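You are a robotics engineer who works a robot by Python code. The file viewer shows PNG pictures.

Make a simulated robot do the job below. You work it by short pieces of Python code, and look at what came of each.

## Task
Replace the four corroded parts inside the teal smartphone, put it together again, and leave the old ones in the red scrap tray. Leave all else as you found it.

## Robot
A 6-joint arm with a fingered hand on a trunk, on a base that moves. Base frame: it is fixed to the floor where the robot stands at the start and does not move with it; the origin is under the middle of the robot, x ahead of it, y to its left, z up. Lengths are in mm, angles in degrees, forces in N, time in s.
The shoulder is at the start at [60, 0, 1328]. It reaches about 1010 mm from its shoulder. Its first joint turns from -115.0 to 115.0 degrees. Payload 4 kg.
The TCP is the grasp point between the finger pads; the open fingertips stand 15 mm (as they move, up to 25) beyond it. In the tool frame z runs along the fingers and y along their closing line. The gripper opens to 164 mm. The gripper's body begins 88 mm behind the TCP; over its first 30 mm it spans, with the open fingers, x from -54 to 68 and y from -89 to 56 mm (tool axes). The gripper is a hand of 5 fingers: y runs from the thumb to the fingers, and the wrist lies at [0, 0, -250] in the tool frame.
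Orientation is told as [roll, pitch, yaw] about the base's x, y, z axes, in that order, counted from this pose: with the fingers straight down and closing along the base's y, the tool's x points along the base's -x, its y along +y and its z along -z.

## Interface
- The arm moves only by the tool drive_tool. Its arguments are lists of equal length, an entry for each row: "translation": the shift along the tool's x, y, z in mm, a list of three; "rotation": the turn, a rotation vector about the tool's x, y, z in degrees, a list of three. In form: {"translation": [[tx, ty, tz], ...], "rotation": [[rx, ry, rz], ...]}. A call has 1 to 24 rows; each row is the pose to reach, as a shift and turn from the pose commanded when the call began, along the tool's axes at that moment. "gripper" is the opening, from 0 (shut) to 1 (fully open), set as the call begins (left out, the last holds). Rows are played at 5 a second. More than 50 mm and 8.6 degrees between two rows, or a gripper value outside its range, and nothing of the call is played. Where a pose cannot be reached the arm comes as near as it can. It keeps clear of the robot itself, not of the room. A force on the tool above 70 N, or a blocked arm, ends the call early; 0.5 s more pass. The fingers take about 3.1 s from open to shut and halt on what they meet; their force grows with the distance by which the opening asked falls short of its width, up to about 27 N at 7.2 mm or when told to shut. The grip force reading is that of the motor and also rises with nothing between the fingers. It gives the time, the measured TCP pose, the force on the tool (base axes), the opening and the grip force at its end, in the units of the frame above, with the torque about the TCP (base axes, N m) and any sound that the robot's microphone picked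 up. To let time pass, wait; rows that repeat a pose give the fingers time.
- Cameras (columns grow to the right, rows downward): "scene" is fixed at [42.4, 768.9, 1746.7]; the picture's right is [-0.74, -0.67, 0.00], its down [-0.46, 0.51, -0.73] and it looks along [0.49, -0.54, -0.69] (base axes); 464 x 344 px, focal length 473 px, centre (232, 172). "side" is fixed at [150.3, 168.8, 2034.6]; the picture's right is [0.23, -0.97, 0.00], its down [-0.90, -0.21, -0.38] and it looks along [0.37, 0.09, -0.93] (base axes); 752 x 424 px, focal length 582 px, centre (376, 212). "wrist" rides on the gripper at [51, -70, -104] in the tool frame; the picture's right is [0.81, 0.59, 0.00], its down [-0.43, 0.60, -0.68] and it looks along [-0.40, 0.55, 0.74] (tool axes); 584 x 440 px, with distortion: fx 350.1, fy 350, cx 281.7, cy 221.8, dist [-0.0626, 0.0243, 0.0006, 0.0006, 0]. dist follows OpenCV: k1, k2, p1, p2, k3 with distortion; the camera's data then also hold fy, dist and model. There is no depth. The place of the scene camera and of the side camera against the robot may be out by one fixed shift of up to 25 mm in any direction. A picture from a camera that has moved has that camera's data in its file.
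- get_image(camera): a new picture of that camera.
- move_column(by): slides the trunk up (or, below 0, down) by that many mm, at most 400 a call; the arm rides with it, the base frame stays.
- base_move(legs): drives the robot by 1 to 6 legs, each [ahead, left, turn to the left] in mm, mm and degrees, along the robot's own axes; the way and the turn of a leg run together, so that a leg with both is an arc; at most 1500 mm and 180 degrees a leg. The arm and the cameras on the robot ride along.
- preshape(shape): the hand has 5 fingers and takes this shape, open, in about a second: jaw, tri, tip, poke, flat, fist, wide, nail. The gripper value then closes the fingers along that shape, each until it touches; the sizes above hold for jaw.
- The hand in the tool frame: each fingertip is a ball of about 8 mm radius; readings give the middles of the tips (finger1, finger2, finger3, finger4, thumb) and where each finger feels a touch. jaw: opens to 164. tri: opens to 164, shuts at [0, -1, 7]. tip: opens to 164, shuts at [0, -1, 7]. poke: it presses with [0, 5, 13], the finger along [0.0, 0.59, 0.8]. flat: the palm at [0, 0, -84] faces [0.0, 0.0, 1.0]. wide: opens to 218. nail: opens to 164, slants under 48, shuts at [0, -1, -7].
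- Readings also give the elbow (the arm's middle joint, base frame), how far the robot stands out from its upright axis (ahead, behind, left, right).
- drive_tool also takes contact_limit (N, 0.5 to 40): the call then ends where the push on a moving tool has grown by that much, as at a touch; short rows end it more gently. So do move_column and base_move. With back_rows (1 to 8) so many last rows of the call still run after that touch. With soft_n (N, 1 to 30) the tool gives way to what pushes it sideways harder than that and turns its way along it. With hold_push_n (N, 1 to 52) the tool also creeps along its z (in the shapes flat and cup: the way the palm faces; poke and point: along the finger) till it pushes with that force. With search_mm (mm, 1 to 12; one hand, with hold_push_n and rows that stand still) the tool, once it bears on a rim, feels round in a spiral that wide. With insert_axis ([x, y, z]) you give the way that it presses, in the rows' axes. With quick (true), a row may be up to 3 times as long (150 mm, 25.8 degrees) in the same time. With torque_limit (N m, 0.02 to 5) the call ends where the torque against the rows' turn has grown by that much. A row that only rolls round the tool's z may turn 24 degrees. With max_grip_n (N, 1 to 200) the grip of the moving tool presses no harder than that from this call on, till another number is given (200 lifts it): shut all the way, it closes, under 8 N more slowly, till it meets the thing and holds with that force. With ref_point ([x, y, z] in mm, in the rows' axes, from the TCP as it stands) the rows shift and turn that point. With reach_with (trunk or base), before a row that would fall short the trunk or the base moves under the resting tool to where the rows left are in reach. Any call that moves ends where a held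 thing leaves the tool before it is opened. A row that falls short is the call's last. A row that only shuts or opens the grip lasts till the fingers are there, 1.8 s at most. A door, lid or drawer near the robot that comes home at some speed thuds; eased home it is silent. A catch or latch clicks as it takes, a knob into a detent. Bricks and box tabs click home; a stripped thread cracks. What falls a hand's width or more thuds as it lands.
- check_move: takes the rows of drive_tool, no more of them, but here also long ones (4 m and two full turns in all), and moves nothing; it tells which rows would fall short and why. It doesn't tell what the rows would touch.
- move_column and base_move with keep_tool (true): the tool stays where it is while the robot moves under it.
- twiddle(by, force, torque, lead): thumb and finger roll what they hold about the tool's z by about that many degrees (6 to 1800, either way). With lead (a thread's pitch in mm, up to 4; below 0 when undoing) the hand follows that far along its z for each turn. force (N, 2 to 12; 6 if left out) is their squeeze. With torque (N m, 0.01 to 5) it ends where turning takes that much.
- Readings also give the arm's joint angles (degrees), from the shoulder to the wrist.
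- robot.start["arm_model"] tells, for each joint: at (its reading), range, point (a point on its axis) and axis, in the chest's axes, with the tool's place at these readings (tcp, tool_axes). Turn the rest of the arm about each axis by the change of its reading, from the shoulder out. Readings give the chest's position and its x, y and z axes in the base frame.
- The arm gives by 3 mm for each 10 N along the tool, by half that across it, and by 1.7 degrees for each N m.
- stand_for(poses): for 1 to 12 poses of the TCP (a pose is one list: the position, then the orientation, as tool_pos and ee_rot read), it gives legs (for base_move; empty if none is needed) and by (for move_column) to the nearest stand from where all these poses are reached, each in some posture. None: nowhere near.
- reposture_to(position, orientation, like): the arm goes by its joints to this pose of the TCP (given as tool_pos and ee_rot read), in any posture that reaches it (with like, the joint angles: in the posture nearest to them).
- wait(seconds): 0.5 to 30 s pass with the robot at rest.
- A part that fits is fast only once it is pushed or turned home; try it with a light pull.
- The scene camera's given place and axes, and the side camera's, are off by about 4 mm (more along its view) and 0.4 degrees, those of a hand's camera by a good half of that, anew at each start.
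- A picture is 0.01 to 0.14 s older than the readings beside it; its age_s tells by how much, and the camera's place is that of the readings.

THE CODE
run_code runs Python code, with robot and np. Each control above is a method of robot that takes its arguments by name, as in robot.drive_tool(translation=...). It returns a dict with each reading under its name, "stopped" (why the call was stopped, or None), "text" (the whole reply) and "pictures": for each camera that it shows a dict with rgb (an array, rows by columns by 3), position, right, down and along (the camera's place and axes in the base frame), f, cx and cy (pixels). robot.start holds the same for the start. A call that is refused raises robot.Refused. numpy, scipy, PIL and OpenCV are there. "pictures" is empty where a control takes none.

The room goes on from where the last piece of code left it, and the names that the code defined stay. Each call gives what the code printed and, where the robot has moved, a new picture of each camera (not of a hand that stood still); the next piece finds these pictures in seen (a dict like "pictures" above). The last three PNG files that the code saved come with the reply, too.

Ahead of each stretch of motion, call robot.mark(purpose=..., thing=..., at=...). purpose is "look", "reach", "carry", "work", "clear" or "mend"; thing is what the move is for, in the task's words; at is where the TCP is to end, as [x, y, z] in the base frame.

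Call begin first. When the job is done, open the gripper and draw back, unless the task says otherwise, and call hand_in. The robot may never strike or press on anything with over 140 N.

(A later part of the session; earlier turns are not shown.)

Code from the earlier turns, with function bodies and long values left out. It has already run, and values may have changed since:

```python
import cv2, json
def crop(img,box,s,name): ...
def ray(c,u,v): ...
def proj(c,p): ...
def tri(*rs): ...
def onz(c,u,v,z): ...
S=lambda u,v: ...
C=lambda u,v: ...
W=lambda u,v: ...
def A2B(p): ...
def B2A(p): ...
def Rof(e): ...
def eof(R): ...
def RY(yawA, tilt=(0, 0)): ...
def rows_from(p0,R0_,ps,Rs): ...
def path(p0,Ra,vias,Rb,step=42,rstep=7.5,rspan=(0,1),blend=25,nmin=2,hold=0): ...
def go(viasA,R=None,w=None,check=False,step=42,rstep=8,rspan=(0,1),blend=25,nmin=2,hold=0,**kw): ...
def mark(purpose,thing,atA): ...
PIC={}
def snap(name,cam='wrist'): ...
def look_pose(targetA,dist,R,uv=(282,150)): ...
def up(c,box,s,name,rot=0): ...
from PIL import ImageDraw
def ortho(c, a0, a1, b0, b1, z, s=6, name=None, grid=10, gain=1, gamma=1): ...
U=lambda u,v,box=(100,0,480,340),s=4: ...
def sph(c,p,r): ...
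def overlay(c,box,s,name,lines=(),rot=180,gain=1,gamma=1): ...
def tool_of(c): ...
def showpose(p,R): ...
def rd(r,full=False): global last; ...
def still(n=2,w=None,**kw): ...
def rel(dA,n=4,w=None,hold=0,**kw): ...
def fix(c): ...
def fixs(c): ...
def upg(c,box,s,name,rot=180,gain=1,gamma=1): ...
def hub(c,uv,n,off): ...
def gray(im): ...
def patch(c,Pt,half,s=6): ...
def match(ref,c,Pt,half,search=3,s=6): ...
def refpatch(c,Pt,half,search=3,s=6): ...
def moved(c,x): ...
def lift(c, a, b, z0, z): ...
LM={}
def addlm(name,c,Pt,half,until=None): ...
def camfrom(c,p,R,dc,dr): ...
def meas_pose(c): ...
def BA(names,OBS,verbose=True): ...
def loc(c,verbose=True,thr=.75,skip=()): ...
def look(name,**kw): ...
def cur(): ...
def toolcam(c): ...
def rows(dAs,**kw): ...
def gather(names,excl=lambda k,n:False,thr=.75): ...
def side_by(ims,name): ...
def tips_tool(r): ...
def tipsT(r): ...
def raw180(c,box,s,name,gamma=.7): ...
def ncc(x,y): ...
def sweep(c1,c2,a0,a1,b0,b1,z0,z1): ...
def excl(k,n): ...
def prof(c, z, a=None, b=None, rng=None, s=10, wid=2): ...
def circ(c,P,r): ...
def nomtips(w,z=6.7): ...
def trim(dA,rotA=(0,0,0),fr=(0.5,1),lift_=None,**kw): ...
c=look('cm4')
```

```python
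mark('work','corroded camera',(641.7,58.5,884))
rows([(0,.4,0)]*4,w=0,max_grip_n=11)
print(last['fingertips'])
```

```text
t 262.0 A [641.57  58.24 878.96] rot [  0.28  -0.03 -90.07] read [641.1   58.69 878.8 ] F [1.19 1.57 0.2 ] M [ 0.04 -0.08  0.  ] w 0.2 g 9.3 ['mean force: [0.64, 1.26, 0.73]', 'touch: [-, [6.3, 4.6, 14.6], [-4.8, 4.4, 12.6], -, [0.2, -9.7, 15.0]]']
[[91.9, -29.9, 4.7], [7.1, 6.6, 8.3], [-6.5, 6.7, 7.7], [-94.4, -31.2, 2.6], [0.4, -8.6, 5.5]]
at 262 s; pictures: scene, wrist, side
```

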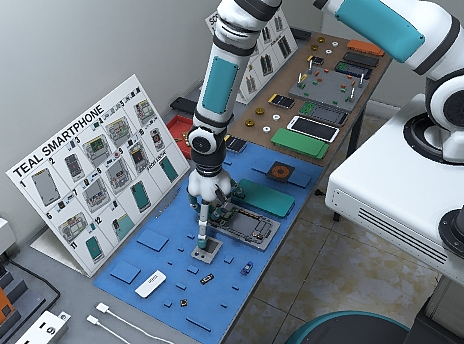

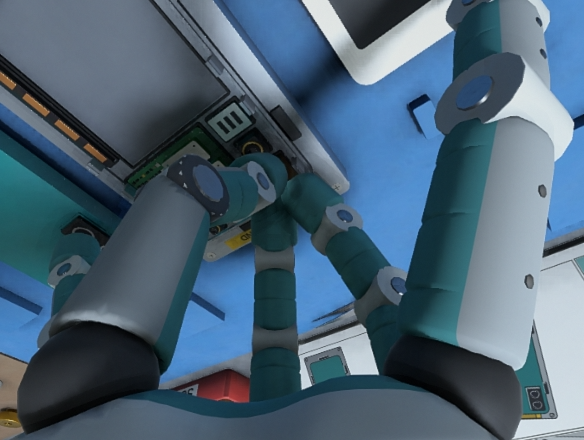

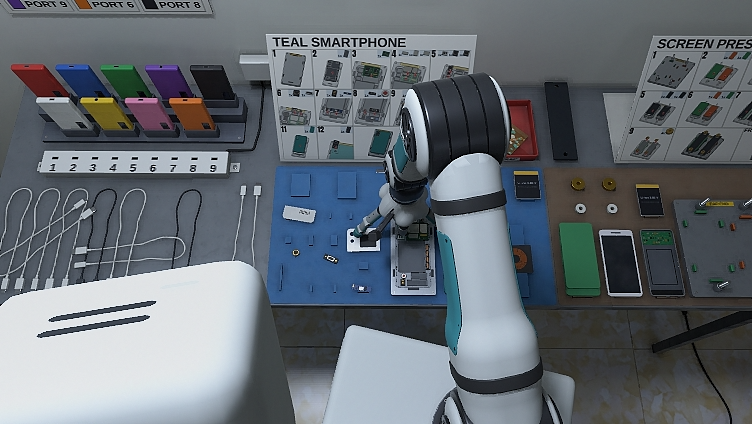

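```python
r=rows([(.3,.2,1),(.3,.2,2.2),(.3,.2,3.4),(.3,.2,4.6)])
print(last['fingertips'])
if 'pop' in r['text'] and not r['stopped']:
    mark('carry','corroded camera',(642,58.5,896))
    r=rel((0,0,13),n=3,max_grip_n=5); print(last['fingertips'])
c=look('cm5')
raw180(c,(230,190,370,330),7,'a.png',.5)
```

```text
t 263.1 A [640.63  58.59 882.67] rot [  0.22  -0.12 -90.05] read [641.75  58.43 882.3 ] F [ 0.21  0.46 -0.3 ] M [ 0.02 -0.03  0.03] w 0.0 g 11.1 ['touch: [-, [6.2, 4.8, 13.9], [-4.8, 5.2, 13.3], -, [0.6, -8.0, 15.3]]', 'heard: pop']
[[90.8, -30.8, 5.3], [6.4, 6.8, 7.6], [-6.5, 6.7, 7.7], [-91.1, -30.1, 5.1], [-0.6, -8.8, 7.1]]
t 264.2 A [640.4   58.81 895.7 ] rot [  0.22  -0.09 -90.06] read [641.42  58.31 894.8 ] F [0.87 0.21 0.8 ] M [ 0.04 -0.02  0.  ] w 0.1 g 5.2 ['touch: [-, [4.2, 6.4, 14.1], [-3.8, 5.8, 12.0], -, [1.2, -8.6, 15.5]]']
[[90.3, -29.9, 4.2], [6.0, 7.1, 8.0], [-6.9, 7.1, 7.4], [-91.1, -30.1, 5.1], [0.2, -8.3, 5.7]]
LOC A [640.4   58.81 895.7 ] rot [  0.22  -0.09 -90.06] corr [-1.18  0.55  0.14] n 11 rms px 0.29 ['scFL', 'clampL1', 'clampL2', 's5a', 'scFL0', 'sim', 'shA', 'shB2', 'ant0', 'ant1', 'ant2']
at 264 s; pictures: scene, wrist, side, a.png
```

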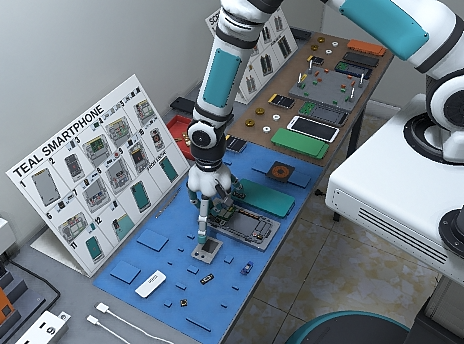

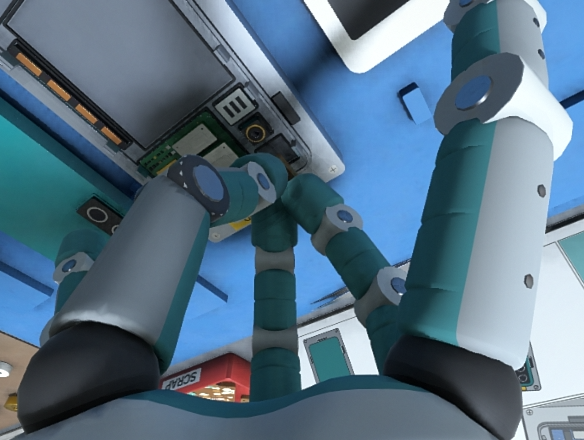

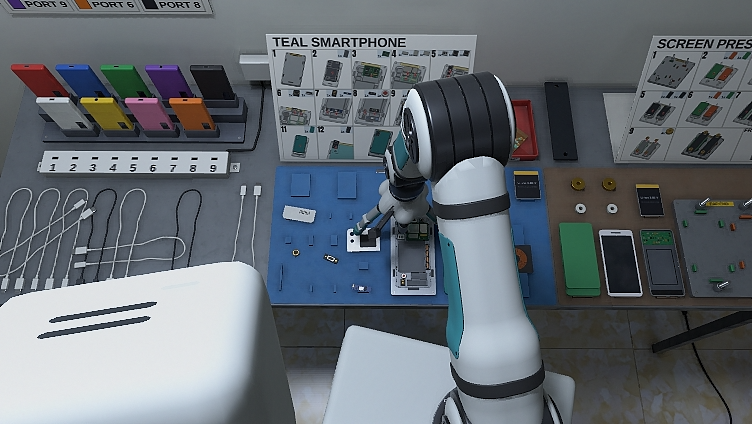

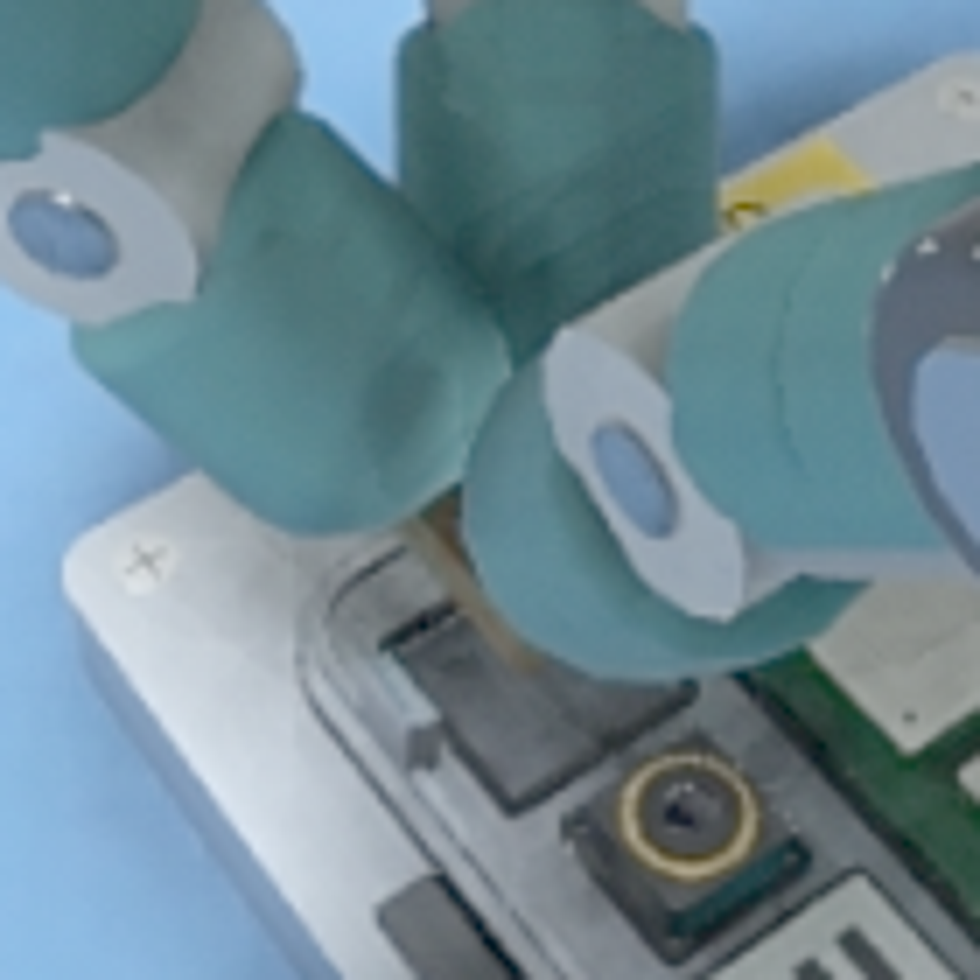

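```python
mark('carry','corroded camera',(925,-183,865))
go([(700,-60,908),(810,-170,908),(925,-183,892)],RY(-45),step=34,max_grip_n=2)
print(last['fingertips'])
if 'touch' in last['text']:
    r=go([(925,-183,862)],RY(-45),step=5,contact_limit=2)
c=look('cm6')
```

```text
t 268.2 A [ 924.64 -181.88  892.67] rot [ -0.01  -0.04 -45.11] read [ 924.41 -182.04  892.5 ] F [-0.12 -0.49  0.  ] M [-0.04 -0.   -0.02] w 0.0 g 2.4 ['touch: [-, -, -, -, [1.3, -8.0, 13.8]]', 'out of reach, approached as far as the arm can: row 16 (row 16: the arm is stretched; short by 3.0 mm and 0.0 degrees)']
[[105.0, -33.7, -4.0], [5.9, 6.1, 7.7], [-8.0, 6.4, 6.6], [-105.7, -34.0, -5.2], [0.2, -8.3, 5.7]]
t 269.6 A [ 923.11 -182.58  883.83] rot [ -0.09   0.03 -45.12] read [ 923.48 -182.54  884.  ] F [-0.77 -0.64 -0.5 ] M [-0.02  0.    0.01] w 0.0 g 2.0 ['touch: [-, -, -, -, [1.0, -8.0, 14.3]]', 'out of reach, approached as far as the arm can: row 4 (row 4: the arm is stretched; short by 5.0 mm and 0.0 degrees)']
LOC A [ 923.11 -182.58  883.83] rot [ -0.09   0.03 -45.12] corr [0. 0. 0.] n 0 rms px -1.00 []
at 270 s; pictures: scene, wrist, side
```

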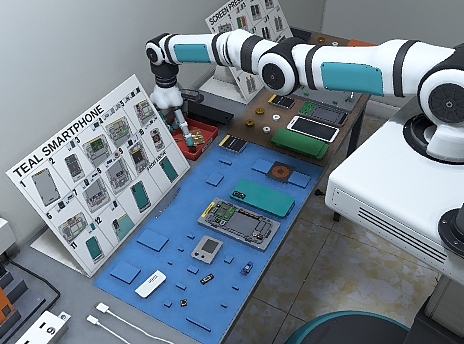

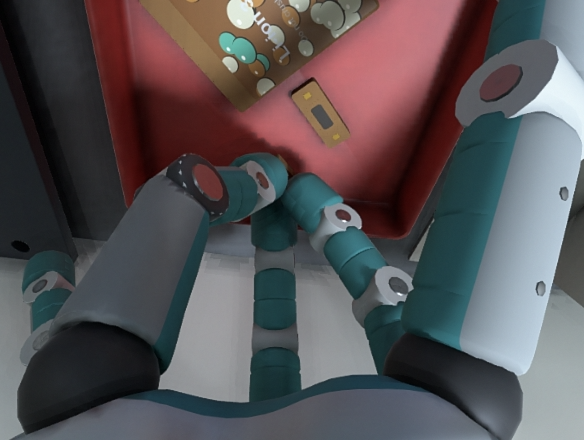

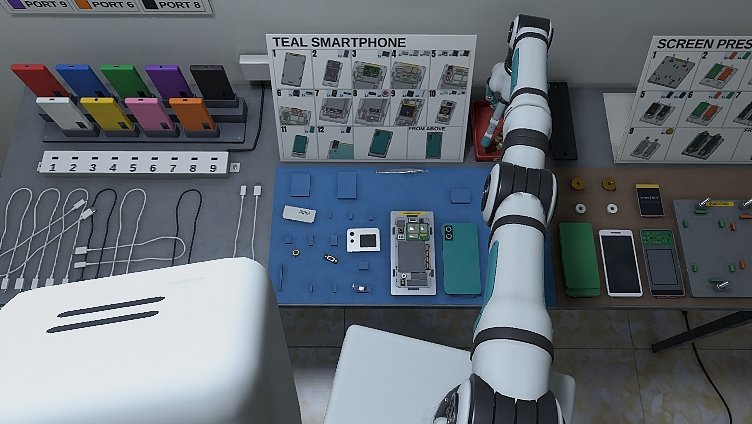

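```python
ortho(c['cam'],860,970,-260,-110,849,6,'a.png',10)
for t in [(915,-187,866),(912,-187,866)]: go([t],RY(-45),step=5,check=True)
```

```text
6 every row is in reach
fingertips at the last pose, as now bent (base frame): [[825.0, 55.0, 870.0], [930.0, 37.0, 859.0], [941.0, 30.0, 860.0], [1004.0, -56.0, 872.0], [928.0, 22.0, 861.0]]
6 every row is in reach
fingertips at the last pose, as now bent (base frame): [[822.0, 54.0, 870.0], [927.0, 36.0, 859.0], [938.0, 30.0, 860.0], [1001.0, -57.0, 872.0], [925.0, 21.0, 861.0]]
at 270 s; pictures: scene, wrist, side, a.png
```

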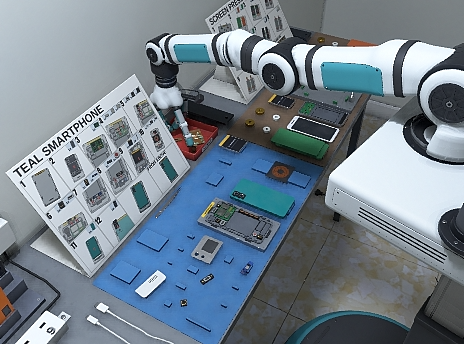

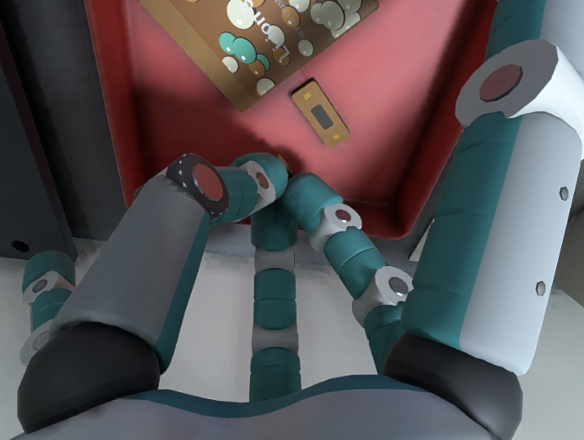

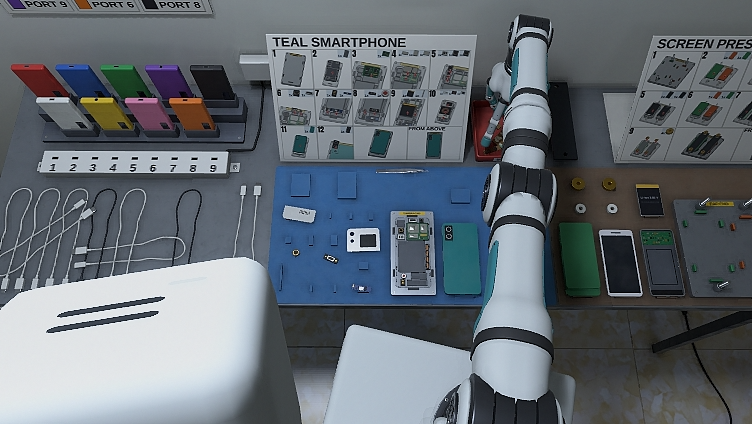

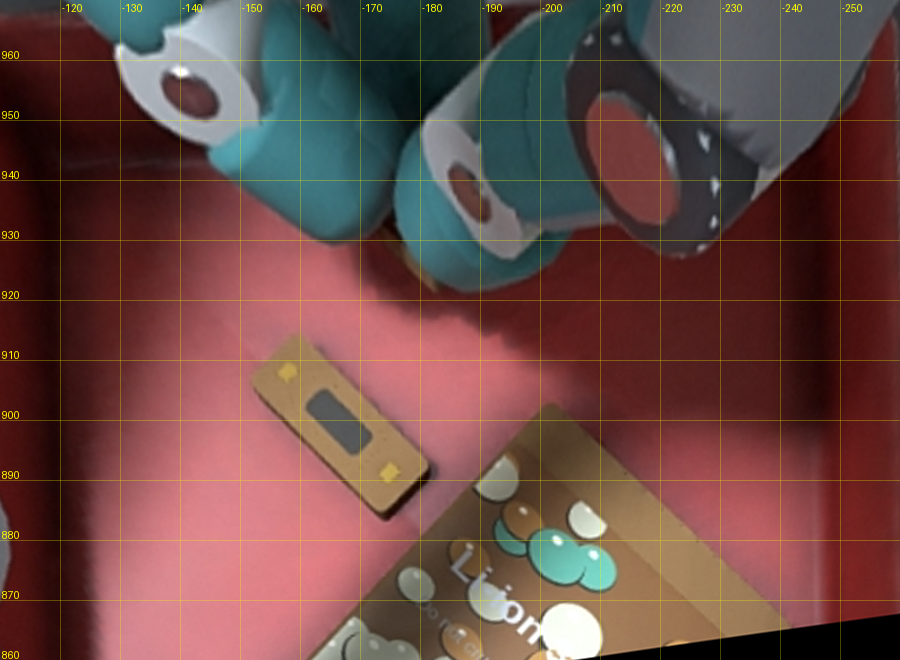

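```python
mark('carry','corroded camera',(912,-185,865))
r=go([(912,-185,874),(912,-185,863)],RY(-45),step=5,blend=4,contact_limit=2)
p,_=cur(); pA=B2A(p)
mark('clear','corroded camera',(pA[0]-12,pA[1],905))
rows([(0,0,0),(0,0,0),(0,0,6),(-3,0,20),(-12,0,40)],w=12)
c=look('cm7')
s=fixs(snap('side8','side'))
ortho(s,470,640,110,330,848,5,'a.png',10)
```

```text
t 271.8 A [ 911.38 -184.24  865.53] rot [ -0.08   0.09 -45.15] read [ 911.57 -184.66  865.8 ] F [ 0.61 -0.04  0.8 ] M [0.03 0.13 0.01] w 0.0 g 2.0 ['touch: [[113.0, -41.1, -2.3], -, -, -, [1.2, -7.9, 14.8]]', "stopped in row 7: the force on the tool changed by as much as was asked; the commanded pose now lies on the row's line, as far along as the tool got"]
t 274.4 A [ 899.06 -184.24  906.58] rot [ -0.    -0.09 -45.1 ] read [ 899.29 -184.02  906.  ] F [-0.06  1.04  0.7 ] M [-0.02  0.05  0.01] w 12.5 g 0.0 []
LOC A [ 899.06 -184.24  906.58] rot [ -0.    -0.09 -45.1 ] corr [0. 0. 0.] n 0 rms px -1.00 []
at 274 s; pictures: scene, wrist, side, a.png
```

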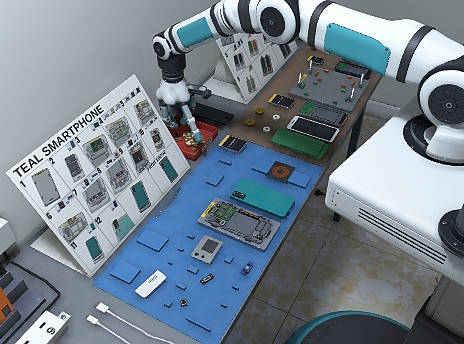

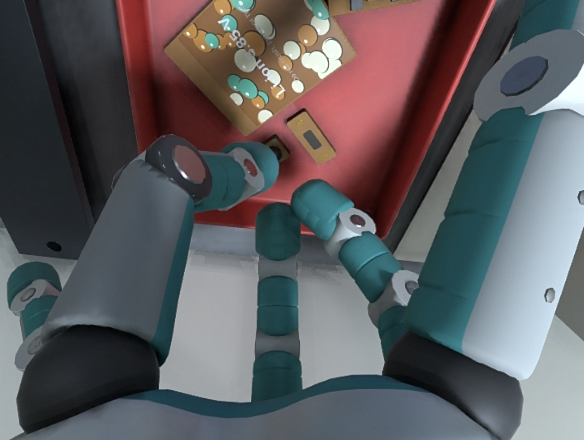

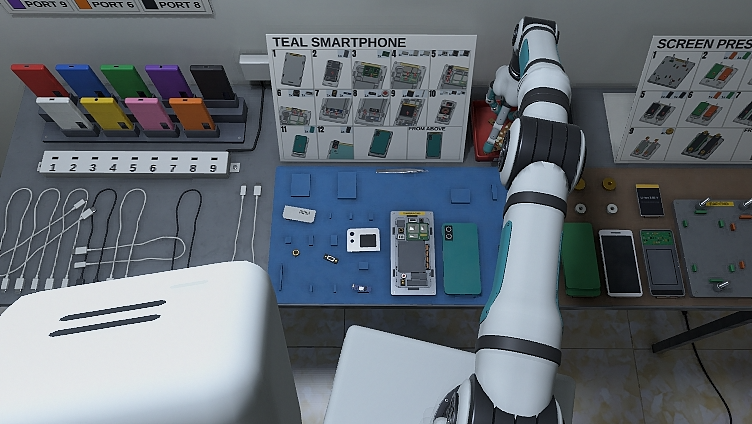

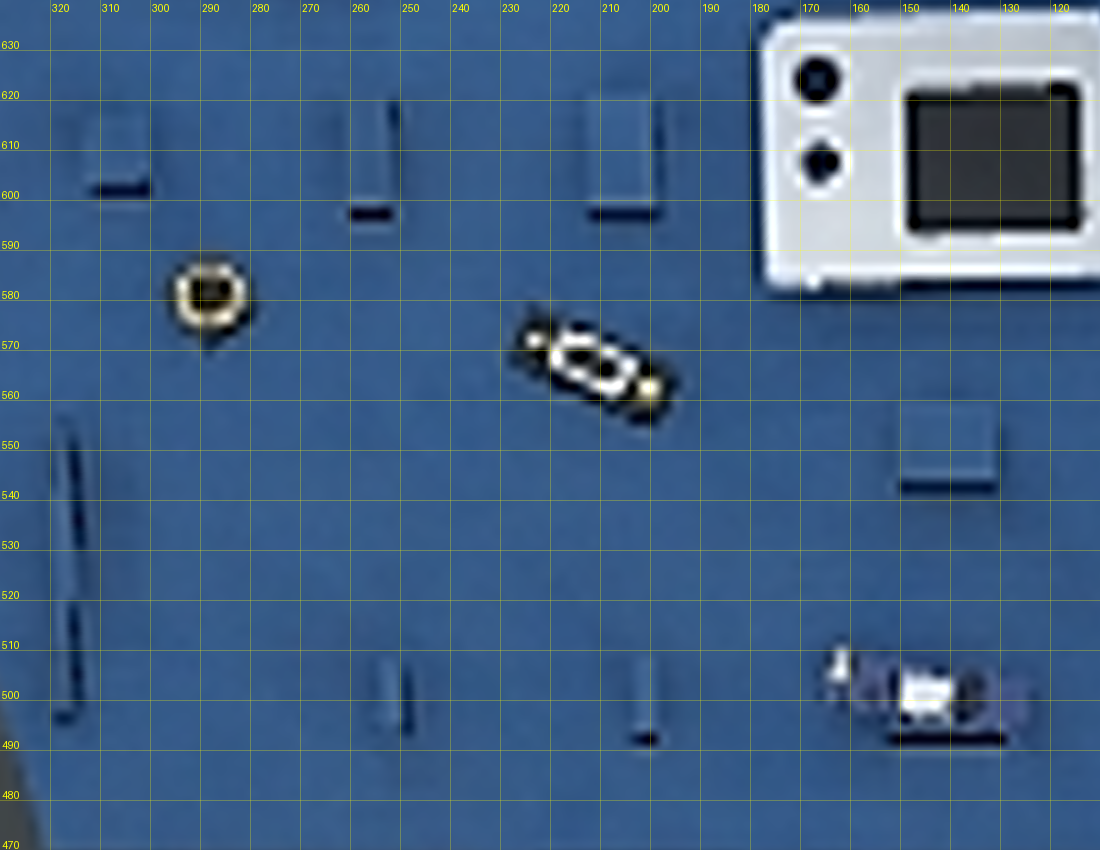

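```python
mark('reach','new camera',(580.5,286.5,863))
go([(780,-120,912),(620,225,905),(580.5,286.5,890)],RY(-135),w=42,step=44)
c=look('nc1'); print(last['joint angles'])
side_by([ortho(c['cam'],545,625,250,330,848.3,10,'',5,gamma=.7)],'a.png')
```

```text
t 278.4 A [579.97 284.59 890.15] rot [   0.12    0.   -134.82] read [579.97 285.64 888.7 ] F [-0.05 -0.19 -0.4 ] M [ 0.03 -0.02  0.01] w 43.2 g 0.1 []
LOC A [579.97 284.6  890.16] rot [   0.12    0.01 -134.82] corr [-0.29 -1.18  0.3 ] n 2 rms px 0.19 ['scFL', 'motor']
[-53.3, 53.9, 0.0, 104.2, -0.2, 21.8, 84.9]
at 278 s; pictures: scene, wrist, side, a.png
```

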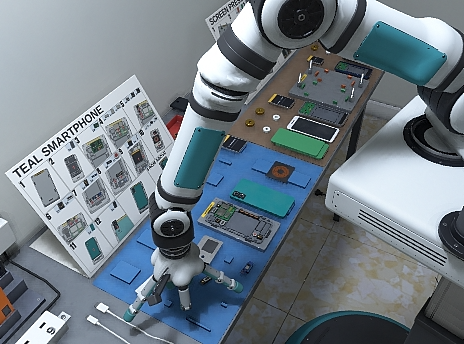

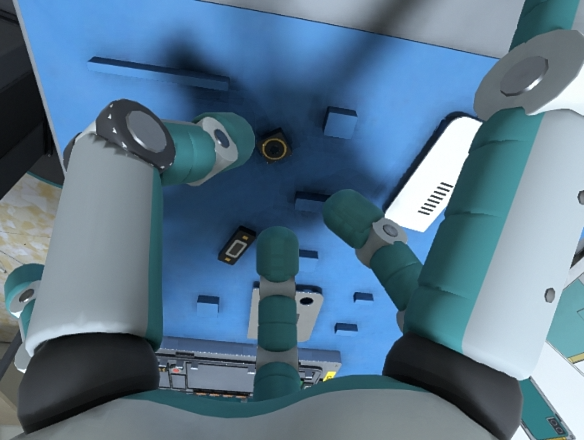

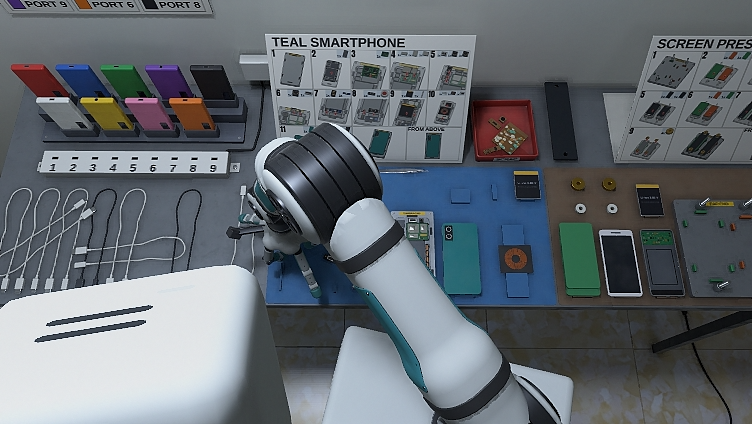

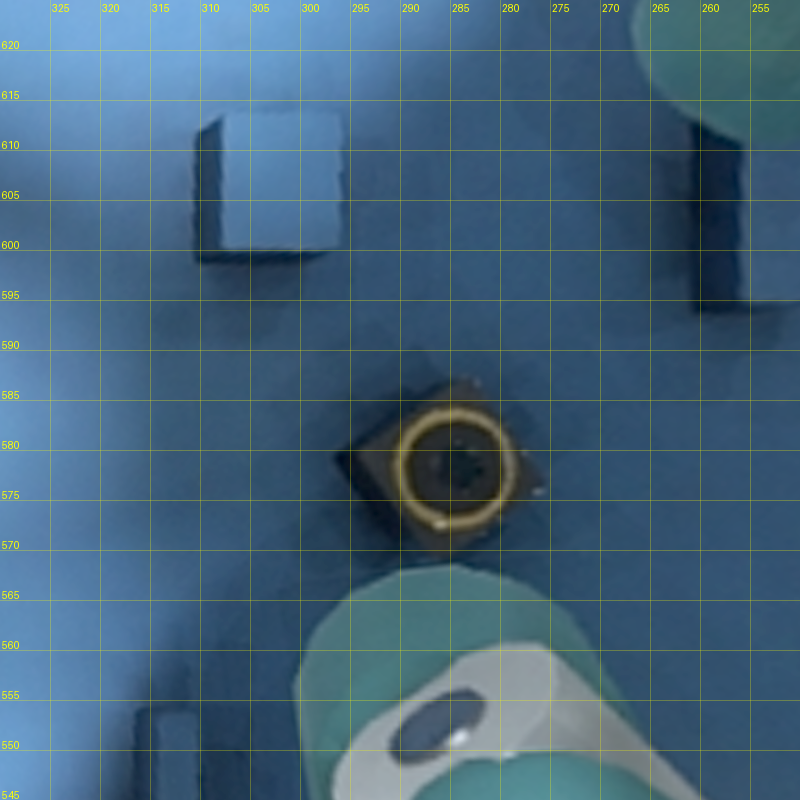

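```python
_match0=match
def match(ref,c,Pt,half,search=3,s=6):
    d=A2B(Pt)-c['position']
    if np.hypot(d[0],d[1])>1.9*abs(d[2]): return None
    return _match0(ref,c,Pt,half,search,s)
c=loc(PIC['nc1']); cn=c['cam']
def rect(ca,cb,la,lb,ang):
    t=np.radians(ang); u=np.array([np.cos(t),np.sin(t)]); v=np.array([-np.sin(t),np.cos(t)])
    return np.array([[ca,cb]+i*la/2*u+j*lb/2*v for i,j in[(1,1),(1,-1),(-1,-1),(-1,1)]])
def showrect(c,z,rs,box,s,gamma=.6,gain=1,grid=0):
    a0,a1,b0,b1=box; I=ortho(c,a0,a1,b0,b1,z,s,'',grid,gamma=gamma,gain=gain); d=ImageDraw.Draw(I)
    for q in rs:
        pts=[((b1-b)*s,(a1-a)*s) for a,b in q]
        for i in range(len(pts)):
            p0,p1=np.array(pts[i]),np.array(pts[(i+1)%len(pts)])
            d.line([tuple(p0),tuple(p0+(p1-p0)*.25)],fill=(255,0,0)); d.line([tuple(p0+(p1-p0)*.75),tuple(p1)],fill=(255,0,0))
    return I
def fitrect(c,z,ca,cb,la,lb,ang,sides=(0,1,2,3),free=(0,1,4),s=10,frac=.75,sig=2.5):
    R_=max(la,lb)/2*1.45+4; im=ortho(c,ca-R_,ca+R_,cb-R_,cb+R_,z,s).astype(np.float32); im=255*(im/255)**.6
    im=cv2.GaussianBlur(im,(0,0),sig); ga=-cv2.Sobel(im,cv2.CV_32F,0,1); gb=-cv2.Sobel(im,cv2.CV_32F,1,0)
    from scipy.ndimage import map_coordinates
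    from scipy.optimize import minimize
    x0=np.array([ca,cb,la,lb,ang],float)
    def score(y):
        x=x0.copy(); x[list(free)]=y; q=rect(*x); tot=0
        for k in sides:
            p0,p1=q[k],q[(k+1)%4]; t=np.linspace(.5-frac/2,.5+frac/2,40)[:,None]; P=p0+(p1-p0)*t; n=np.array([-(p1-p0)[1],(p1-p0)[0]]); n/=np.linalg.norm(n)
            rc=[(ca+R_-P[:,0])*s-.5,(cb+R_-P[:,1])*s-.5]
            g=np.stack([map_coordinates(ga[...,j],rc,order=1)*n[0]+map_coordinates(gb[...,j],rc,order=1)*n[1] for j in range(3)],1)
            tot+=np.sqrt(np.linalg.norm(g,axis=1)).mean()
        return -tot
    y0=x0[list(free)]; st=np.array([.3,.3,.3,.3,1.5])[list(free)]
    r=minimize(score,y0,method='Nelder-Mead',options=dict(initial_simplex=np.vstack([y0,y0+np.diag(st)]),xatol=.01,fatol=1e-4))
    x=x0.copy(); x[list(free)]=r.x; return x
x=fitrect(cn,848.3,578.0+0.3,284.7+1.2,13.7,13.7,36.3,free=(0,1,2,3,4)); print(x)
showrect(cn,848.3,[rect(*x)],(562,595,269,302),25,gamma=.5).save('a.png')
```

```text
LOC A [580.26 285.78 889.85] rot [   0.12    0.03 -134.81] corr [0. 0. 0.] n 0 rms px -1.00 []
[578.57 286.8   12.78  12.97  34.9 ]
at 278 s; pictures: a.png
```

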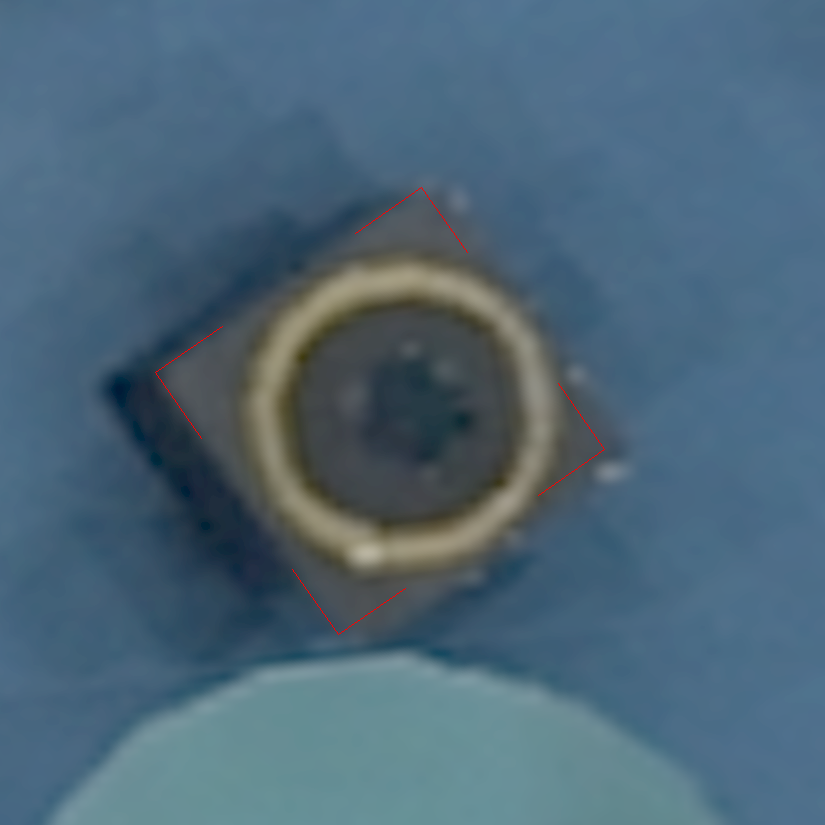

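```python
def L2(name,cam,a,b,z0,z,half): addlm(name,cam,lift(cam,a,b,z0,z),half)
side_by([ortho(cn,480,700,170,340,849.2,4.5,'',10,gamma=.7)],'b.png')
go([(579.9,283.9,880),(579.9,283.9,868.5)],RY(-144.6),w=6,step=4.5,blend=4,rspan=(0,.7),max_grip_n=10)
c=look('nc2'); print(last['fingertips'])
side_by([ortho(c['cam'],480,700,170,340,849.2,4.5,'',10,gamma=.7)],'a.png')
```

```text
t 280.3 A [579.22 284.47 868.79] rot [  -0.4     0.01 -144.55] read [579.73 285.08 868.4 ] F [ 0.03 -0.31 -0.5 ] M [-0.01  0.    0.03] w 8.3 g 9.9 []
LOC A [579.22 284.47 868.79] rot [  -0.4     0.01 -144.55] corr [0. 0. 0.] n 0 rms px -1.00 []
[[111.4, -36.1, -8.7], [7.1, 7.9, 6.7], [-6.4, 7.4, 5.5], [-107.8, -35.1, -5.2], [-0.9, -10.5, 5.7]]
at 280 s; pictures: scene, wrist, side, b.png, a.png
```

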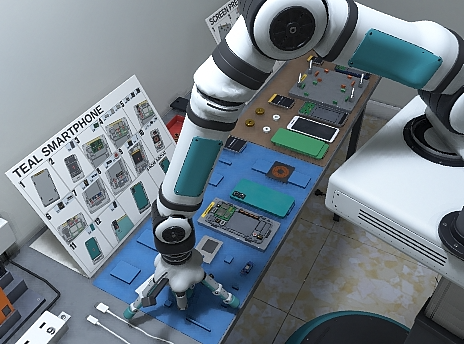

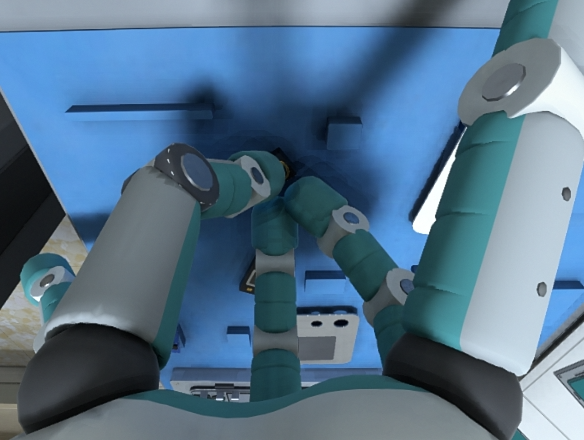

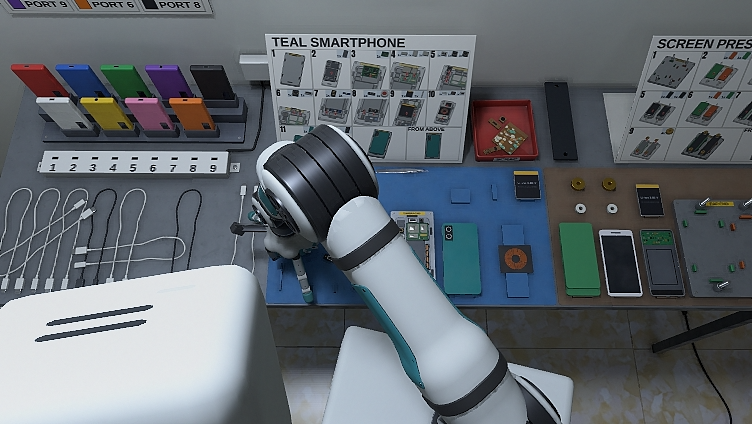

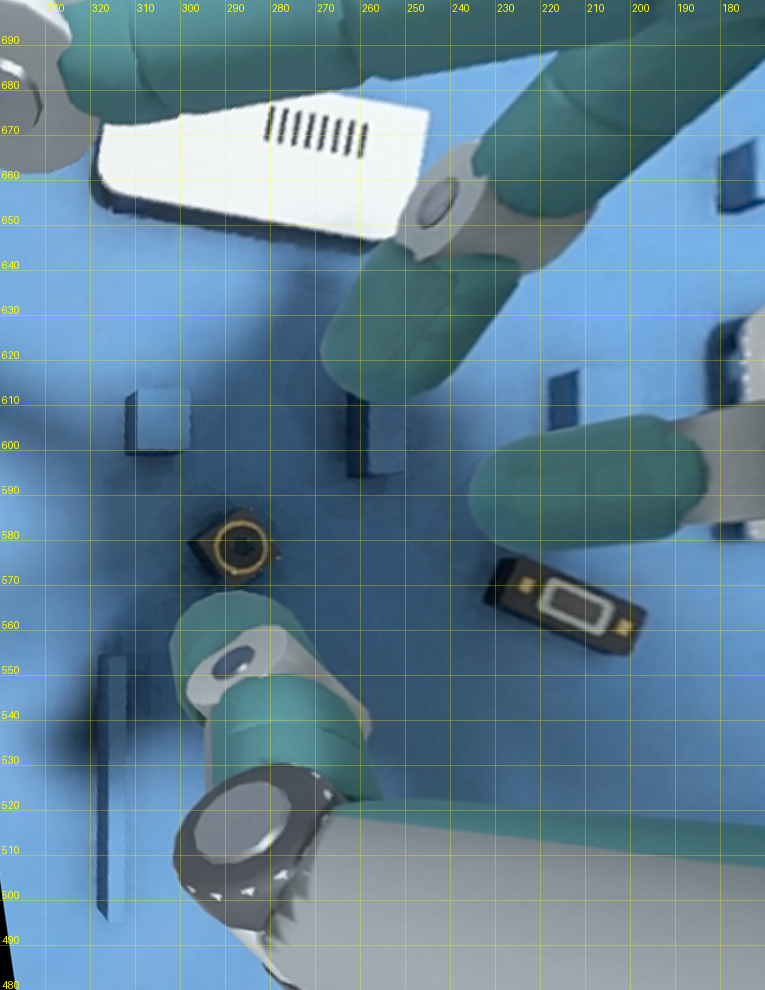

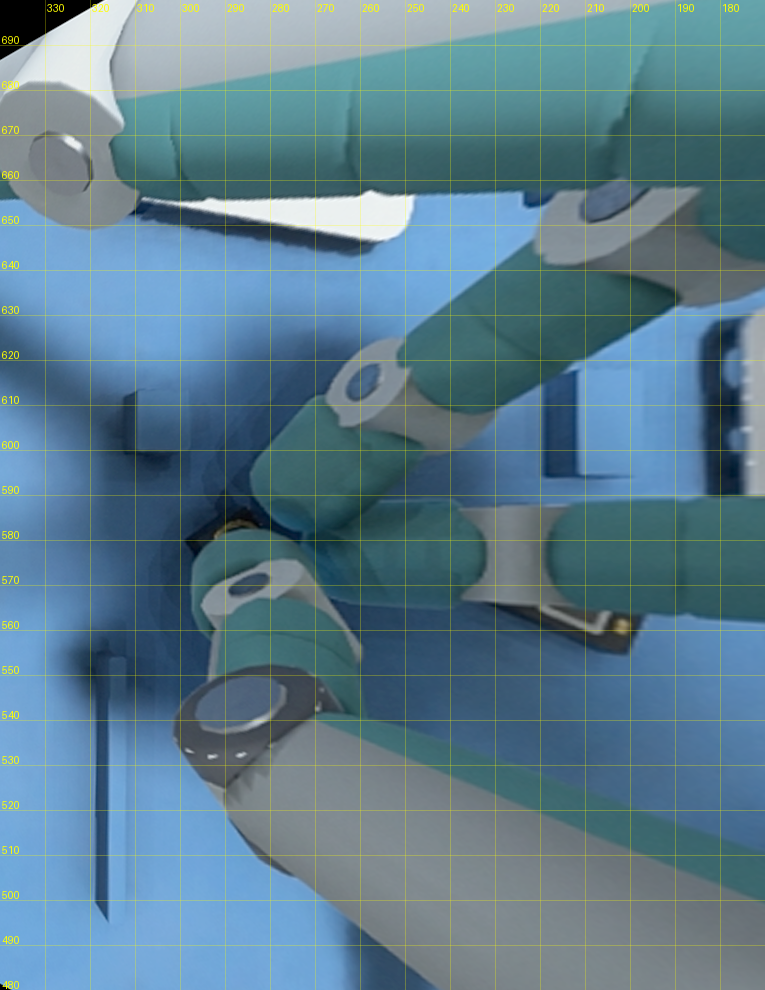

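```python
addlm('pA',cn,(606.5,304,849.2),9)
addlm('pL0',cn,(498,315.5,849.2),5)
addlm('pL1',cn,(552,315,849.2),5)
L2('spkpad',cn,560.5,201.3,849.2,848.5,3.5)
addlm('pB',cn,(615,211,849.2),5)
c=loc(PIC['nc2'],thr=.6)
for n,uv in c['ob']: print(n,(proj(c['cam'],A2B(LM[n]['P']))[0]-uv).round(2))
showrect(c['cam'],848.3,[rect(578.45,285.95,13.7,13.7,35.3)],(562,595,269,302),25,gamma=.45).save('a.png')
```

```text
LOC A [579.29 284.6  869.23] rot [  -0.44    0.03 -144.54] corr [0.08 0.12 0.44] n 4 rms px 0.18 ['pA', 'pL0', 'spkpad', 'pB']
pA [0.06 0.36]
pL0 [-0.17 -0.02]
spkpad [-0.03 -0.11]
pB [ 0.18 -0.24]
at 280 s; pictures: a.png
```

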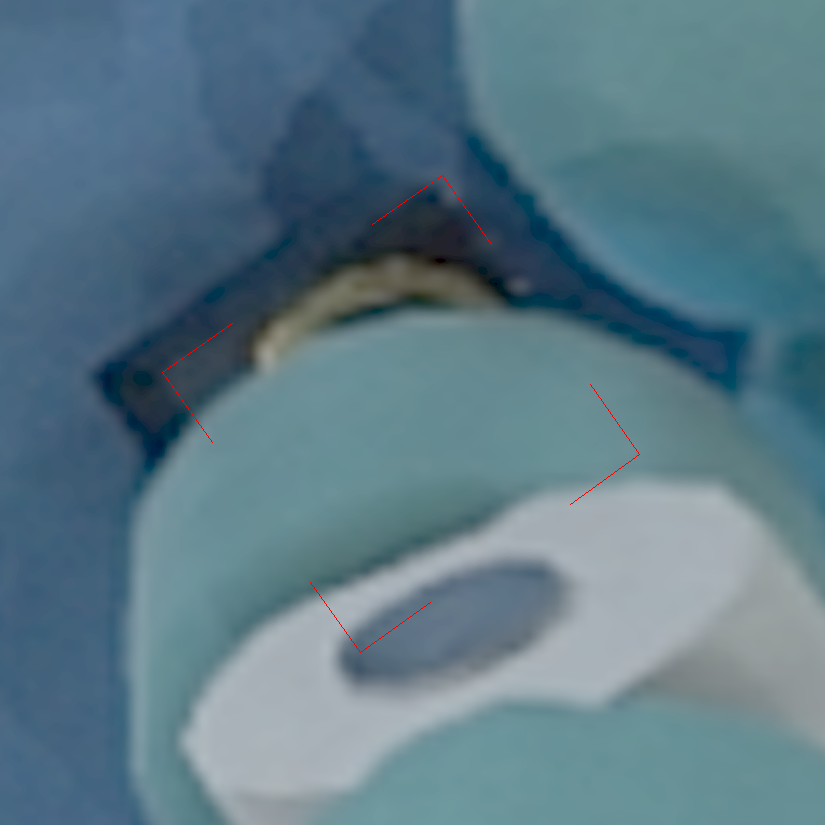

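```python
go([(579.9,283.9,867.5),(579.9,283.9,862.3)],RY(-144.6),step=1.1,blend=1,contact_limit=1.2,max_grip_n=1)
c=look('nc3',thr=.6); print(last['fingertips'])
```

```text
t 282.6 A [579.98 283.3  862.45] rot [   0.06   -0.08 -145.03] read [579.8  283.62 861.4 ] F [ 0.61 -0.04 -0.3 ] M [-0.03 -0.    0.01] w 9.0 g 0.9 []
LOC A [579.98 283.3  862.45] rot [   0.06   -0.07 -145.03] corr [ 0.57 -0.53  0.64] n 4 rms px 0.30 ['pA', 'pL0', 'spkpad', 'pB']
[[105.5, -33.9, -5.5], [8.3, 8.6, 7.0], [-7.1, 8.7, 5.9], [-108.9, -34.8, -8.3], [0.4, -10.7, 7.0]]
at 283 s; pictures: scene, wrist, side
```

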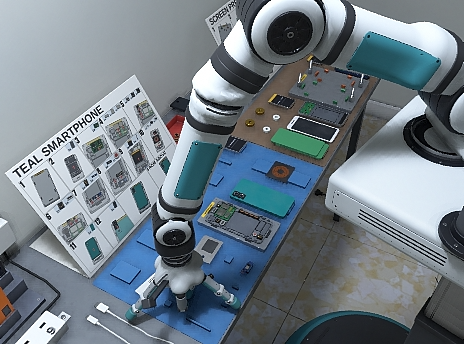

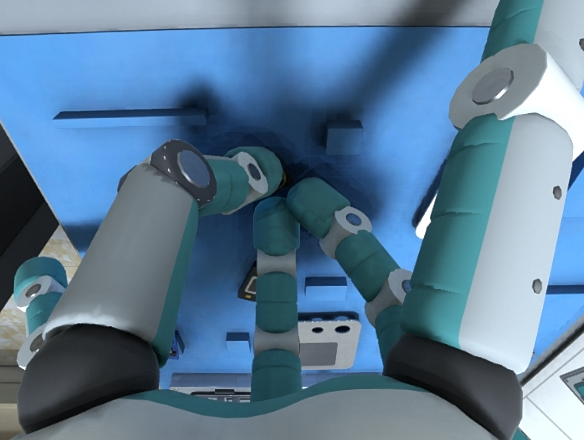

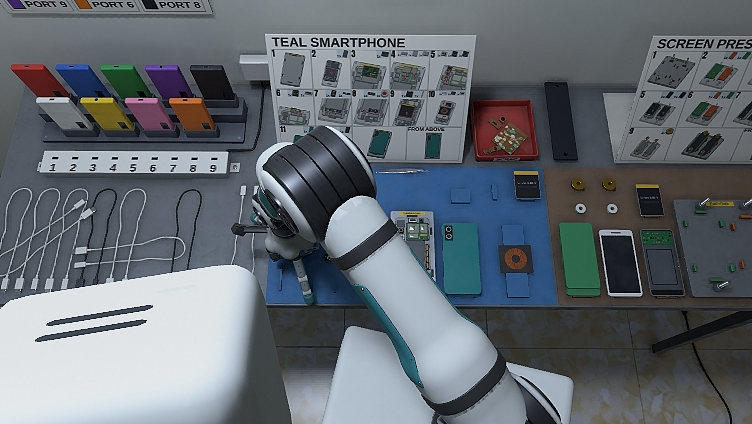

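```python
rel((0,0,-2.2),n=4,contact_limit=1.2)
c=look('nc4',thr=.6); print(last['fingertips'])
```

```text
t 283.9 A [580.26 283.64 862.09] rot [   0.05   -0.12 -145.03] read [580.09 283.97 861.1 ] F [-0.24 -0.56  2.  ] M [ 0.01  0.01 -0.02] w 9.6 g 1.0 ['touch: [-, -, -, -, [0.1, -10.7, 12.4]]', "stopped in row 3: the force on the tool changed by as much as was asked; the commanded pose now lies on the row's line, as far along as the tool got"]
LOC A [580.26 283.64 862.1 ] rot [   0.05   -0.12 -145.03] corr [ 0.56 -0.55  0.6 ] n 4 rms px 0.33 ['pA', 'pL0', 'spkpad', 'pB']
[[110.1, -36.0, -8.1], [8.3, 8.6, 7.0], [-7.1, 8.7, 5.9], [-108.9, -34.8, -8.3], [0.0, -10.9, 4.6]]
at 284 s; pictures: scene, wrist, side
```

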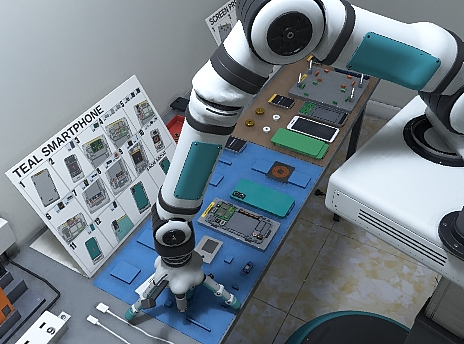

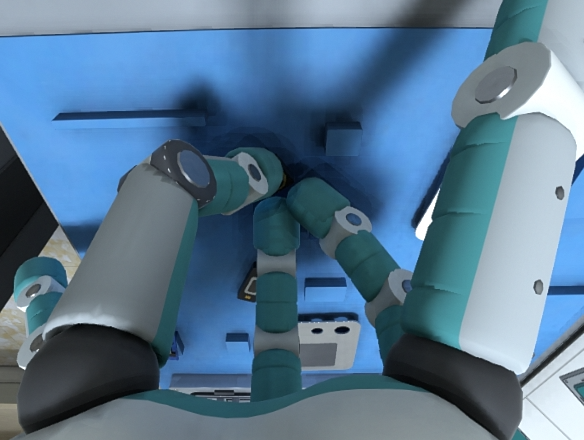

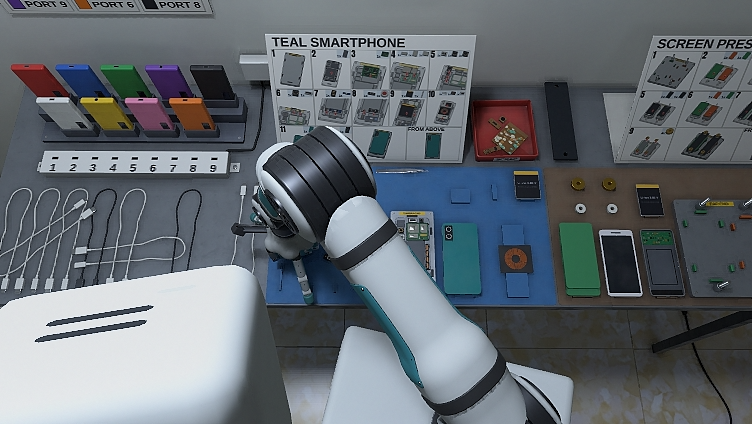

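```python
rows([(0,0,.45)]*4,w=0,max_grip_n=2)
print(last['fingertips'])
c=look('nc5',thr=.6)
raw180(c,(230,190,370,330),7,'a.png',.45)
```

```text
t 284.9 A [580.29 283.69 862.14] rot [   0.05   -0.06 -145.03] read [580.11 284.07 861.  ] F [0.31 0.44 0.8 ] M [ 0.02 -0.   -0.01] w 8.9 g 1.8 ['mean force: [0.09, 1.21, 0.56]', 'touch: [-, -, -, -, [0.0, -9.8, 13.2]]', 'stopped in row 3: the held thing left the tool; the commanded pose is now the measured one']
[[105.4, -34.1, -3.5], [6.8, 8.9, 5.8], [-6.3, 7.5, 5.9], [-106.7, -33.9, -4.7], [0.4, -9.6, 4.8]]
LOC A [580.26 283.61 862.19] rot [   0.01   -0.04 -145.04] corr [ 0.54 -0.69  0.79] n 5 rms px 0.39 ['pA', 'pL0', 'pL1', 'spkpad', 'pB']
at 286 s; pictures: scene, wrist, side, a.png
```

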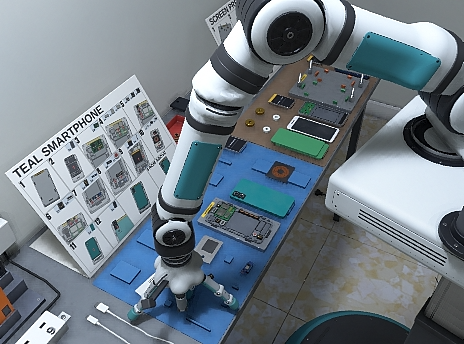

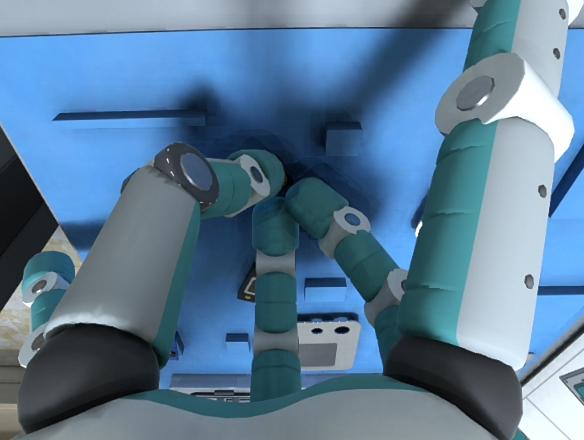

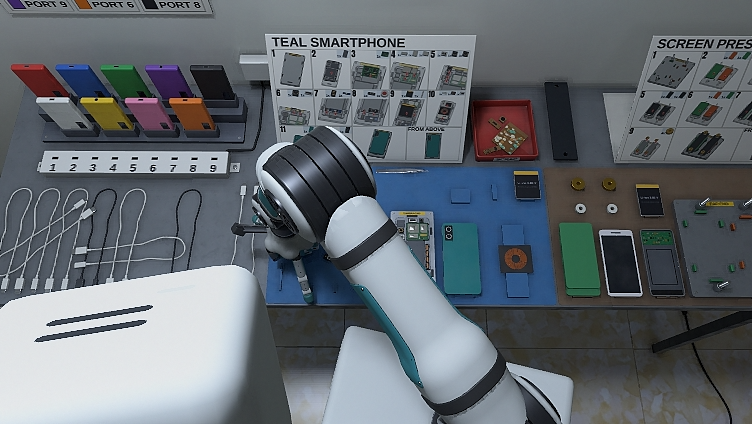

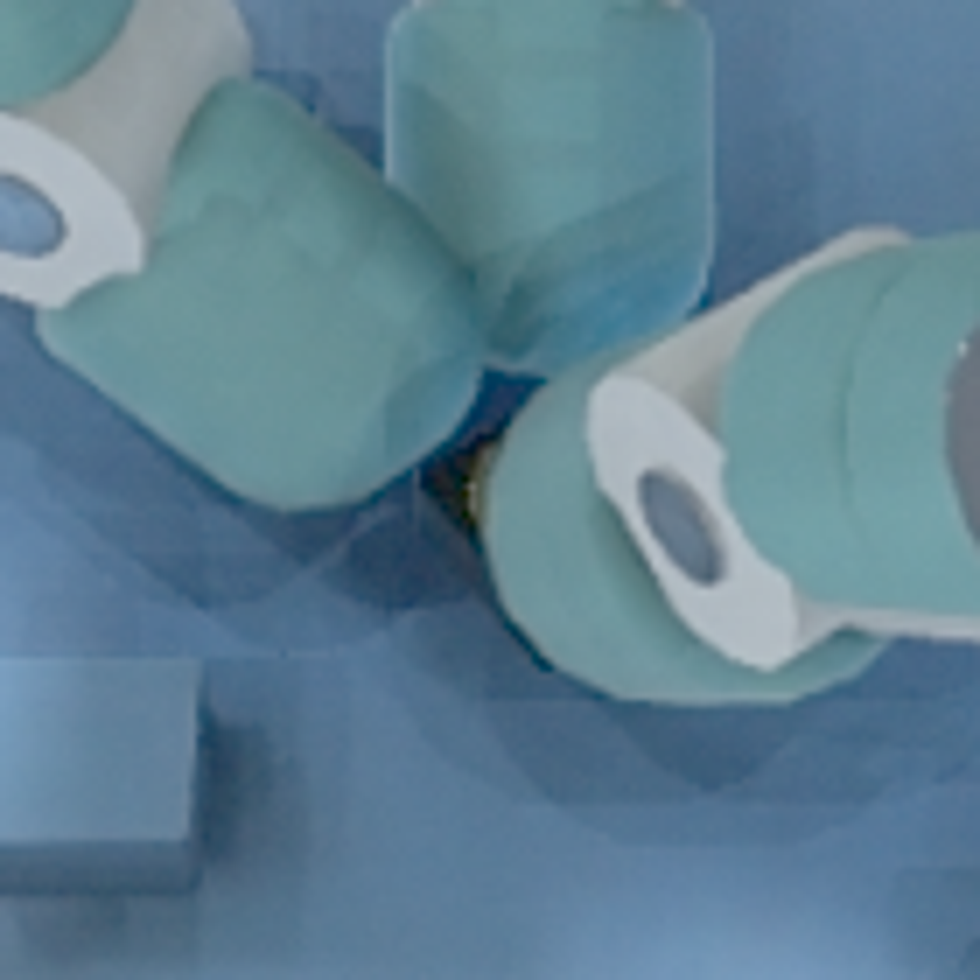

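```python
mark('mend','new camera',(579.8,284,863.5))
rows([(0,0,1.5),(-.2,.2,2),(-.3,.3,2),(-.3,.3,1.3)],w=12,max_grip_n=1)
c=look('nc6',thr=.6); print(last['fingertips'])
```

```text
t 288.9 A [579.76 283.61 863.86] rot [   0.07   -0.08 -145.08] read [579.99 283.58 862.3 ] F [-0.57 -0.69 -0.3 ] M [-0.02 -0.04 -0.01] w 12.3 g 0.0 []
LOC A [579.76 283.61 863.86] rot [   0.07   -0.08 -145.08] corr [ 0.29 -0.6   0.75] n 4 rms px 0.31 ['pA', 'pL0', 'spkpad', 'pB']
[[108.1, -35.0, -7.0], [8.0, 11.1, 6.7], [-8.0, 11.4, 6.0], [-113.0, -37.2, -11.4], [-0.3, -14.0, 6.6]]
at 289 s; pictures: scene, wrist, side
```

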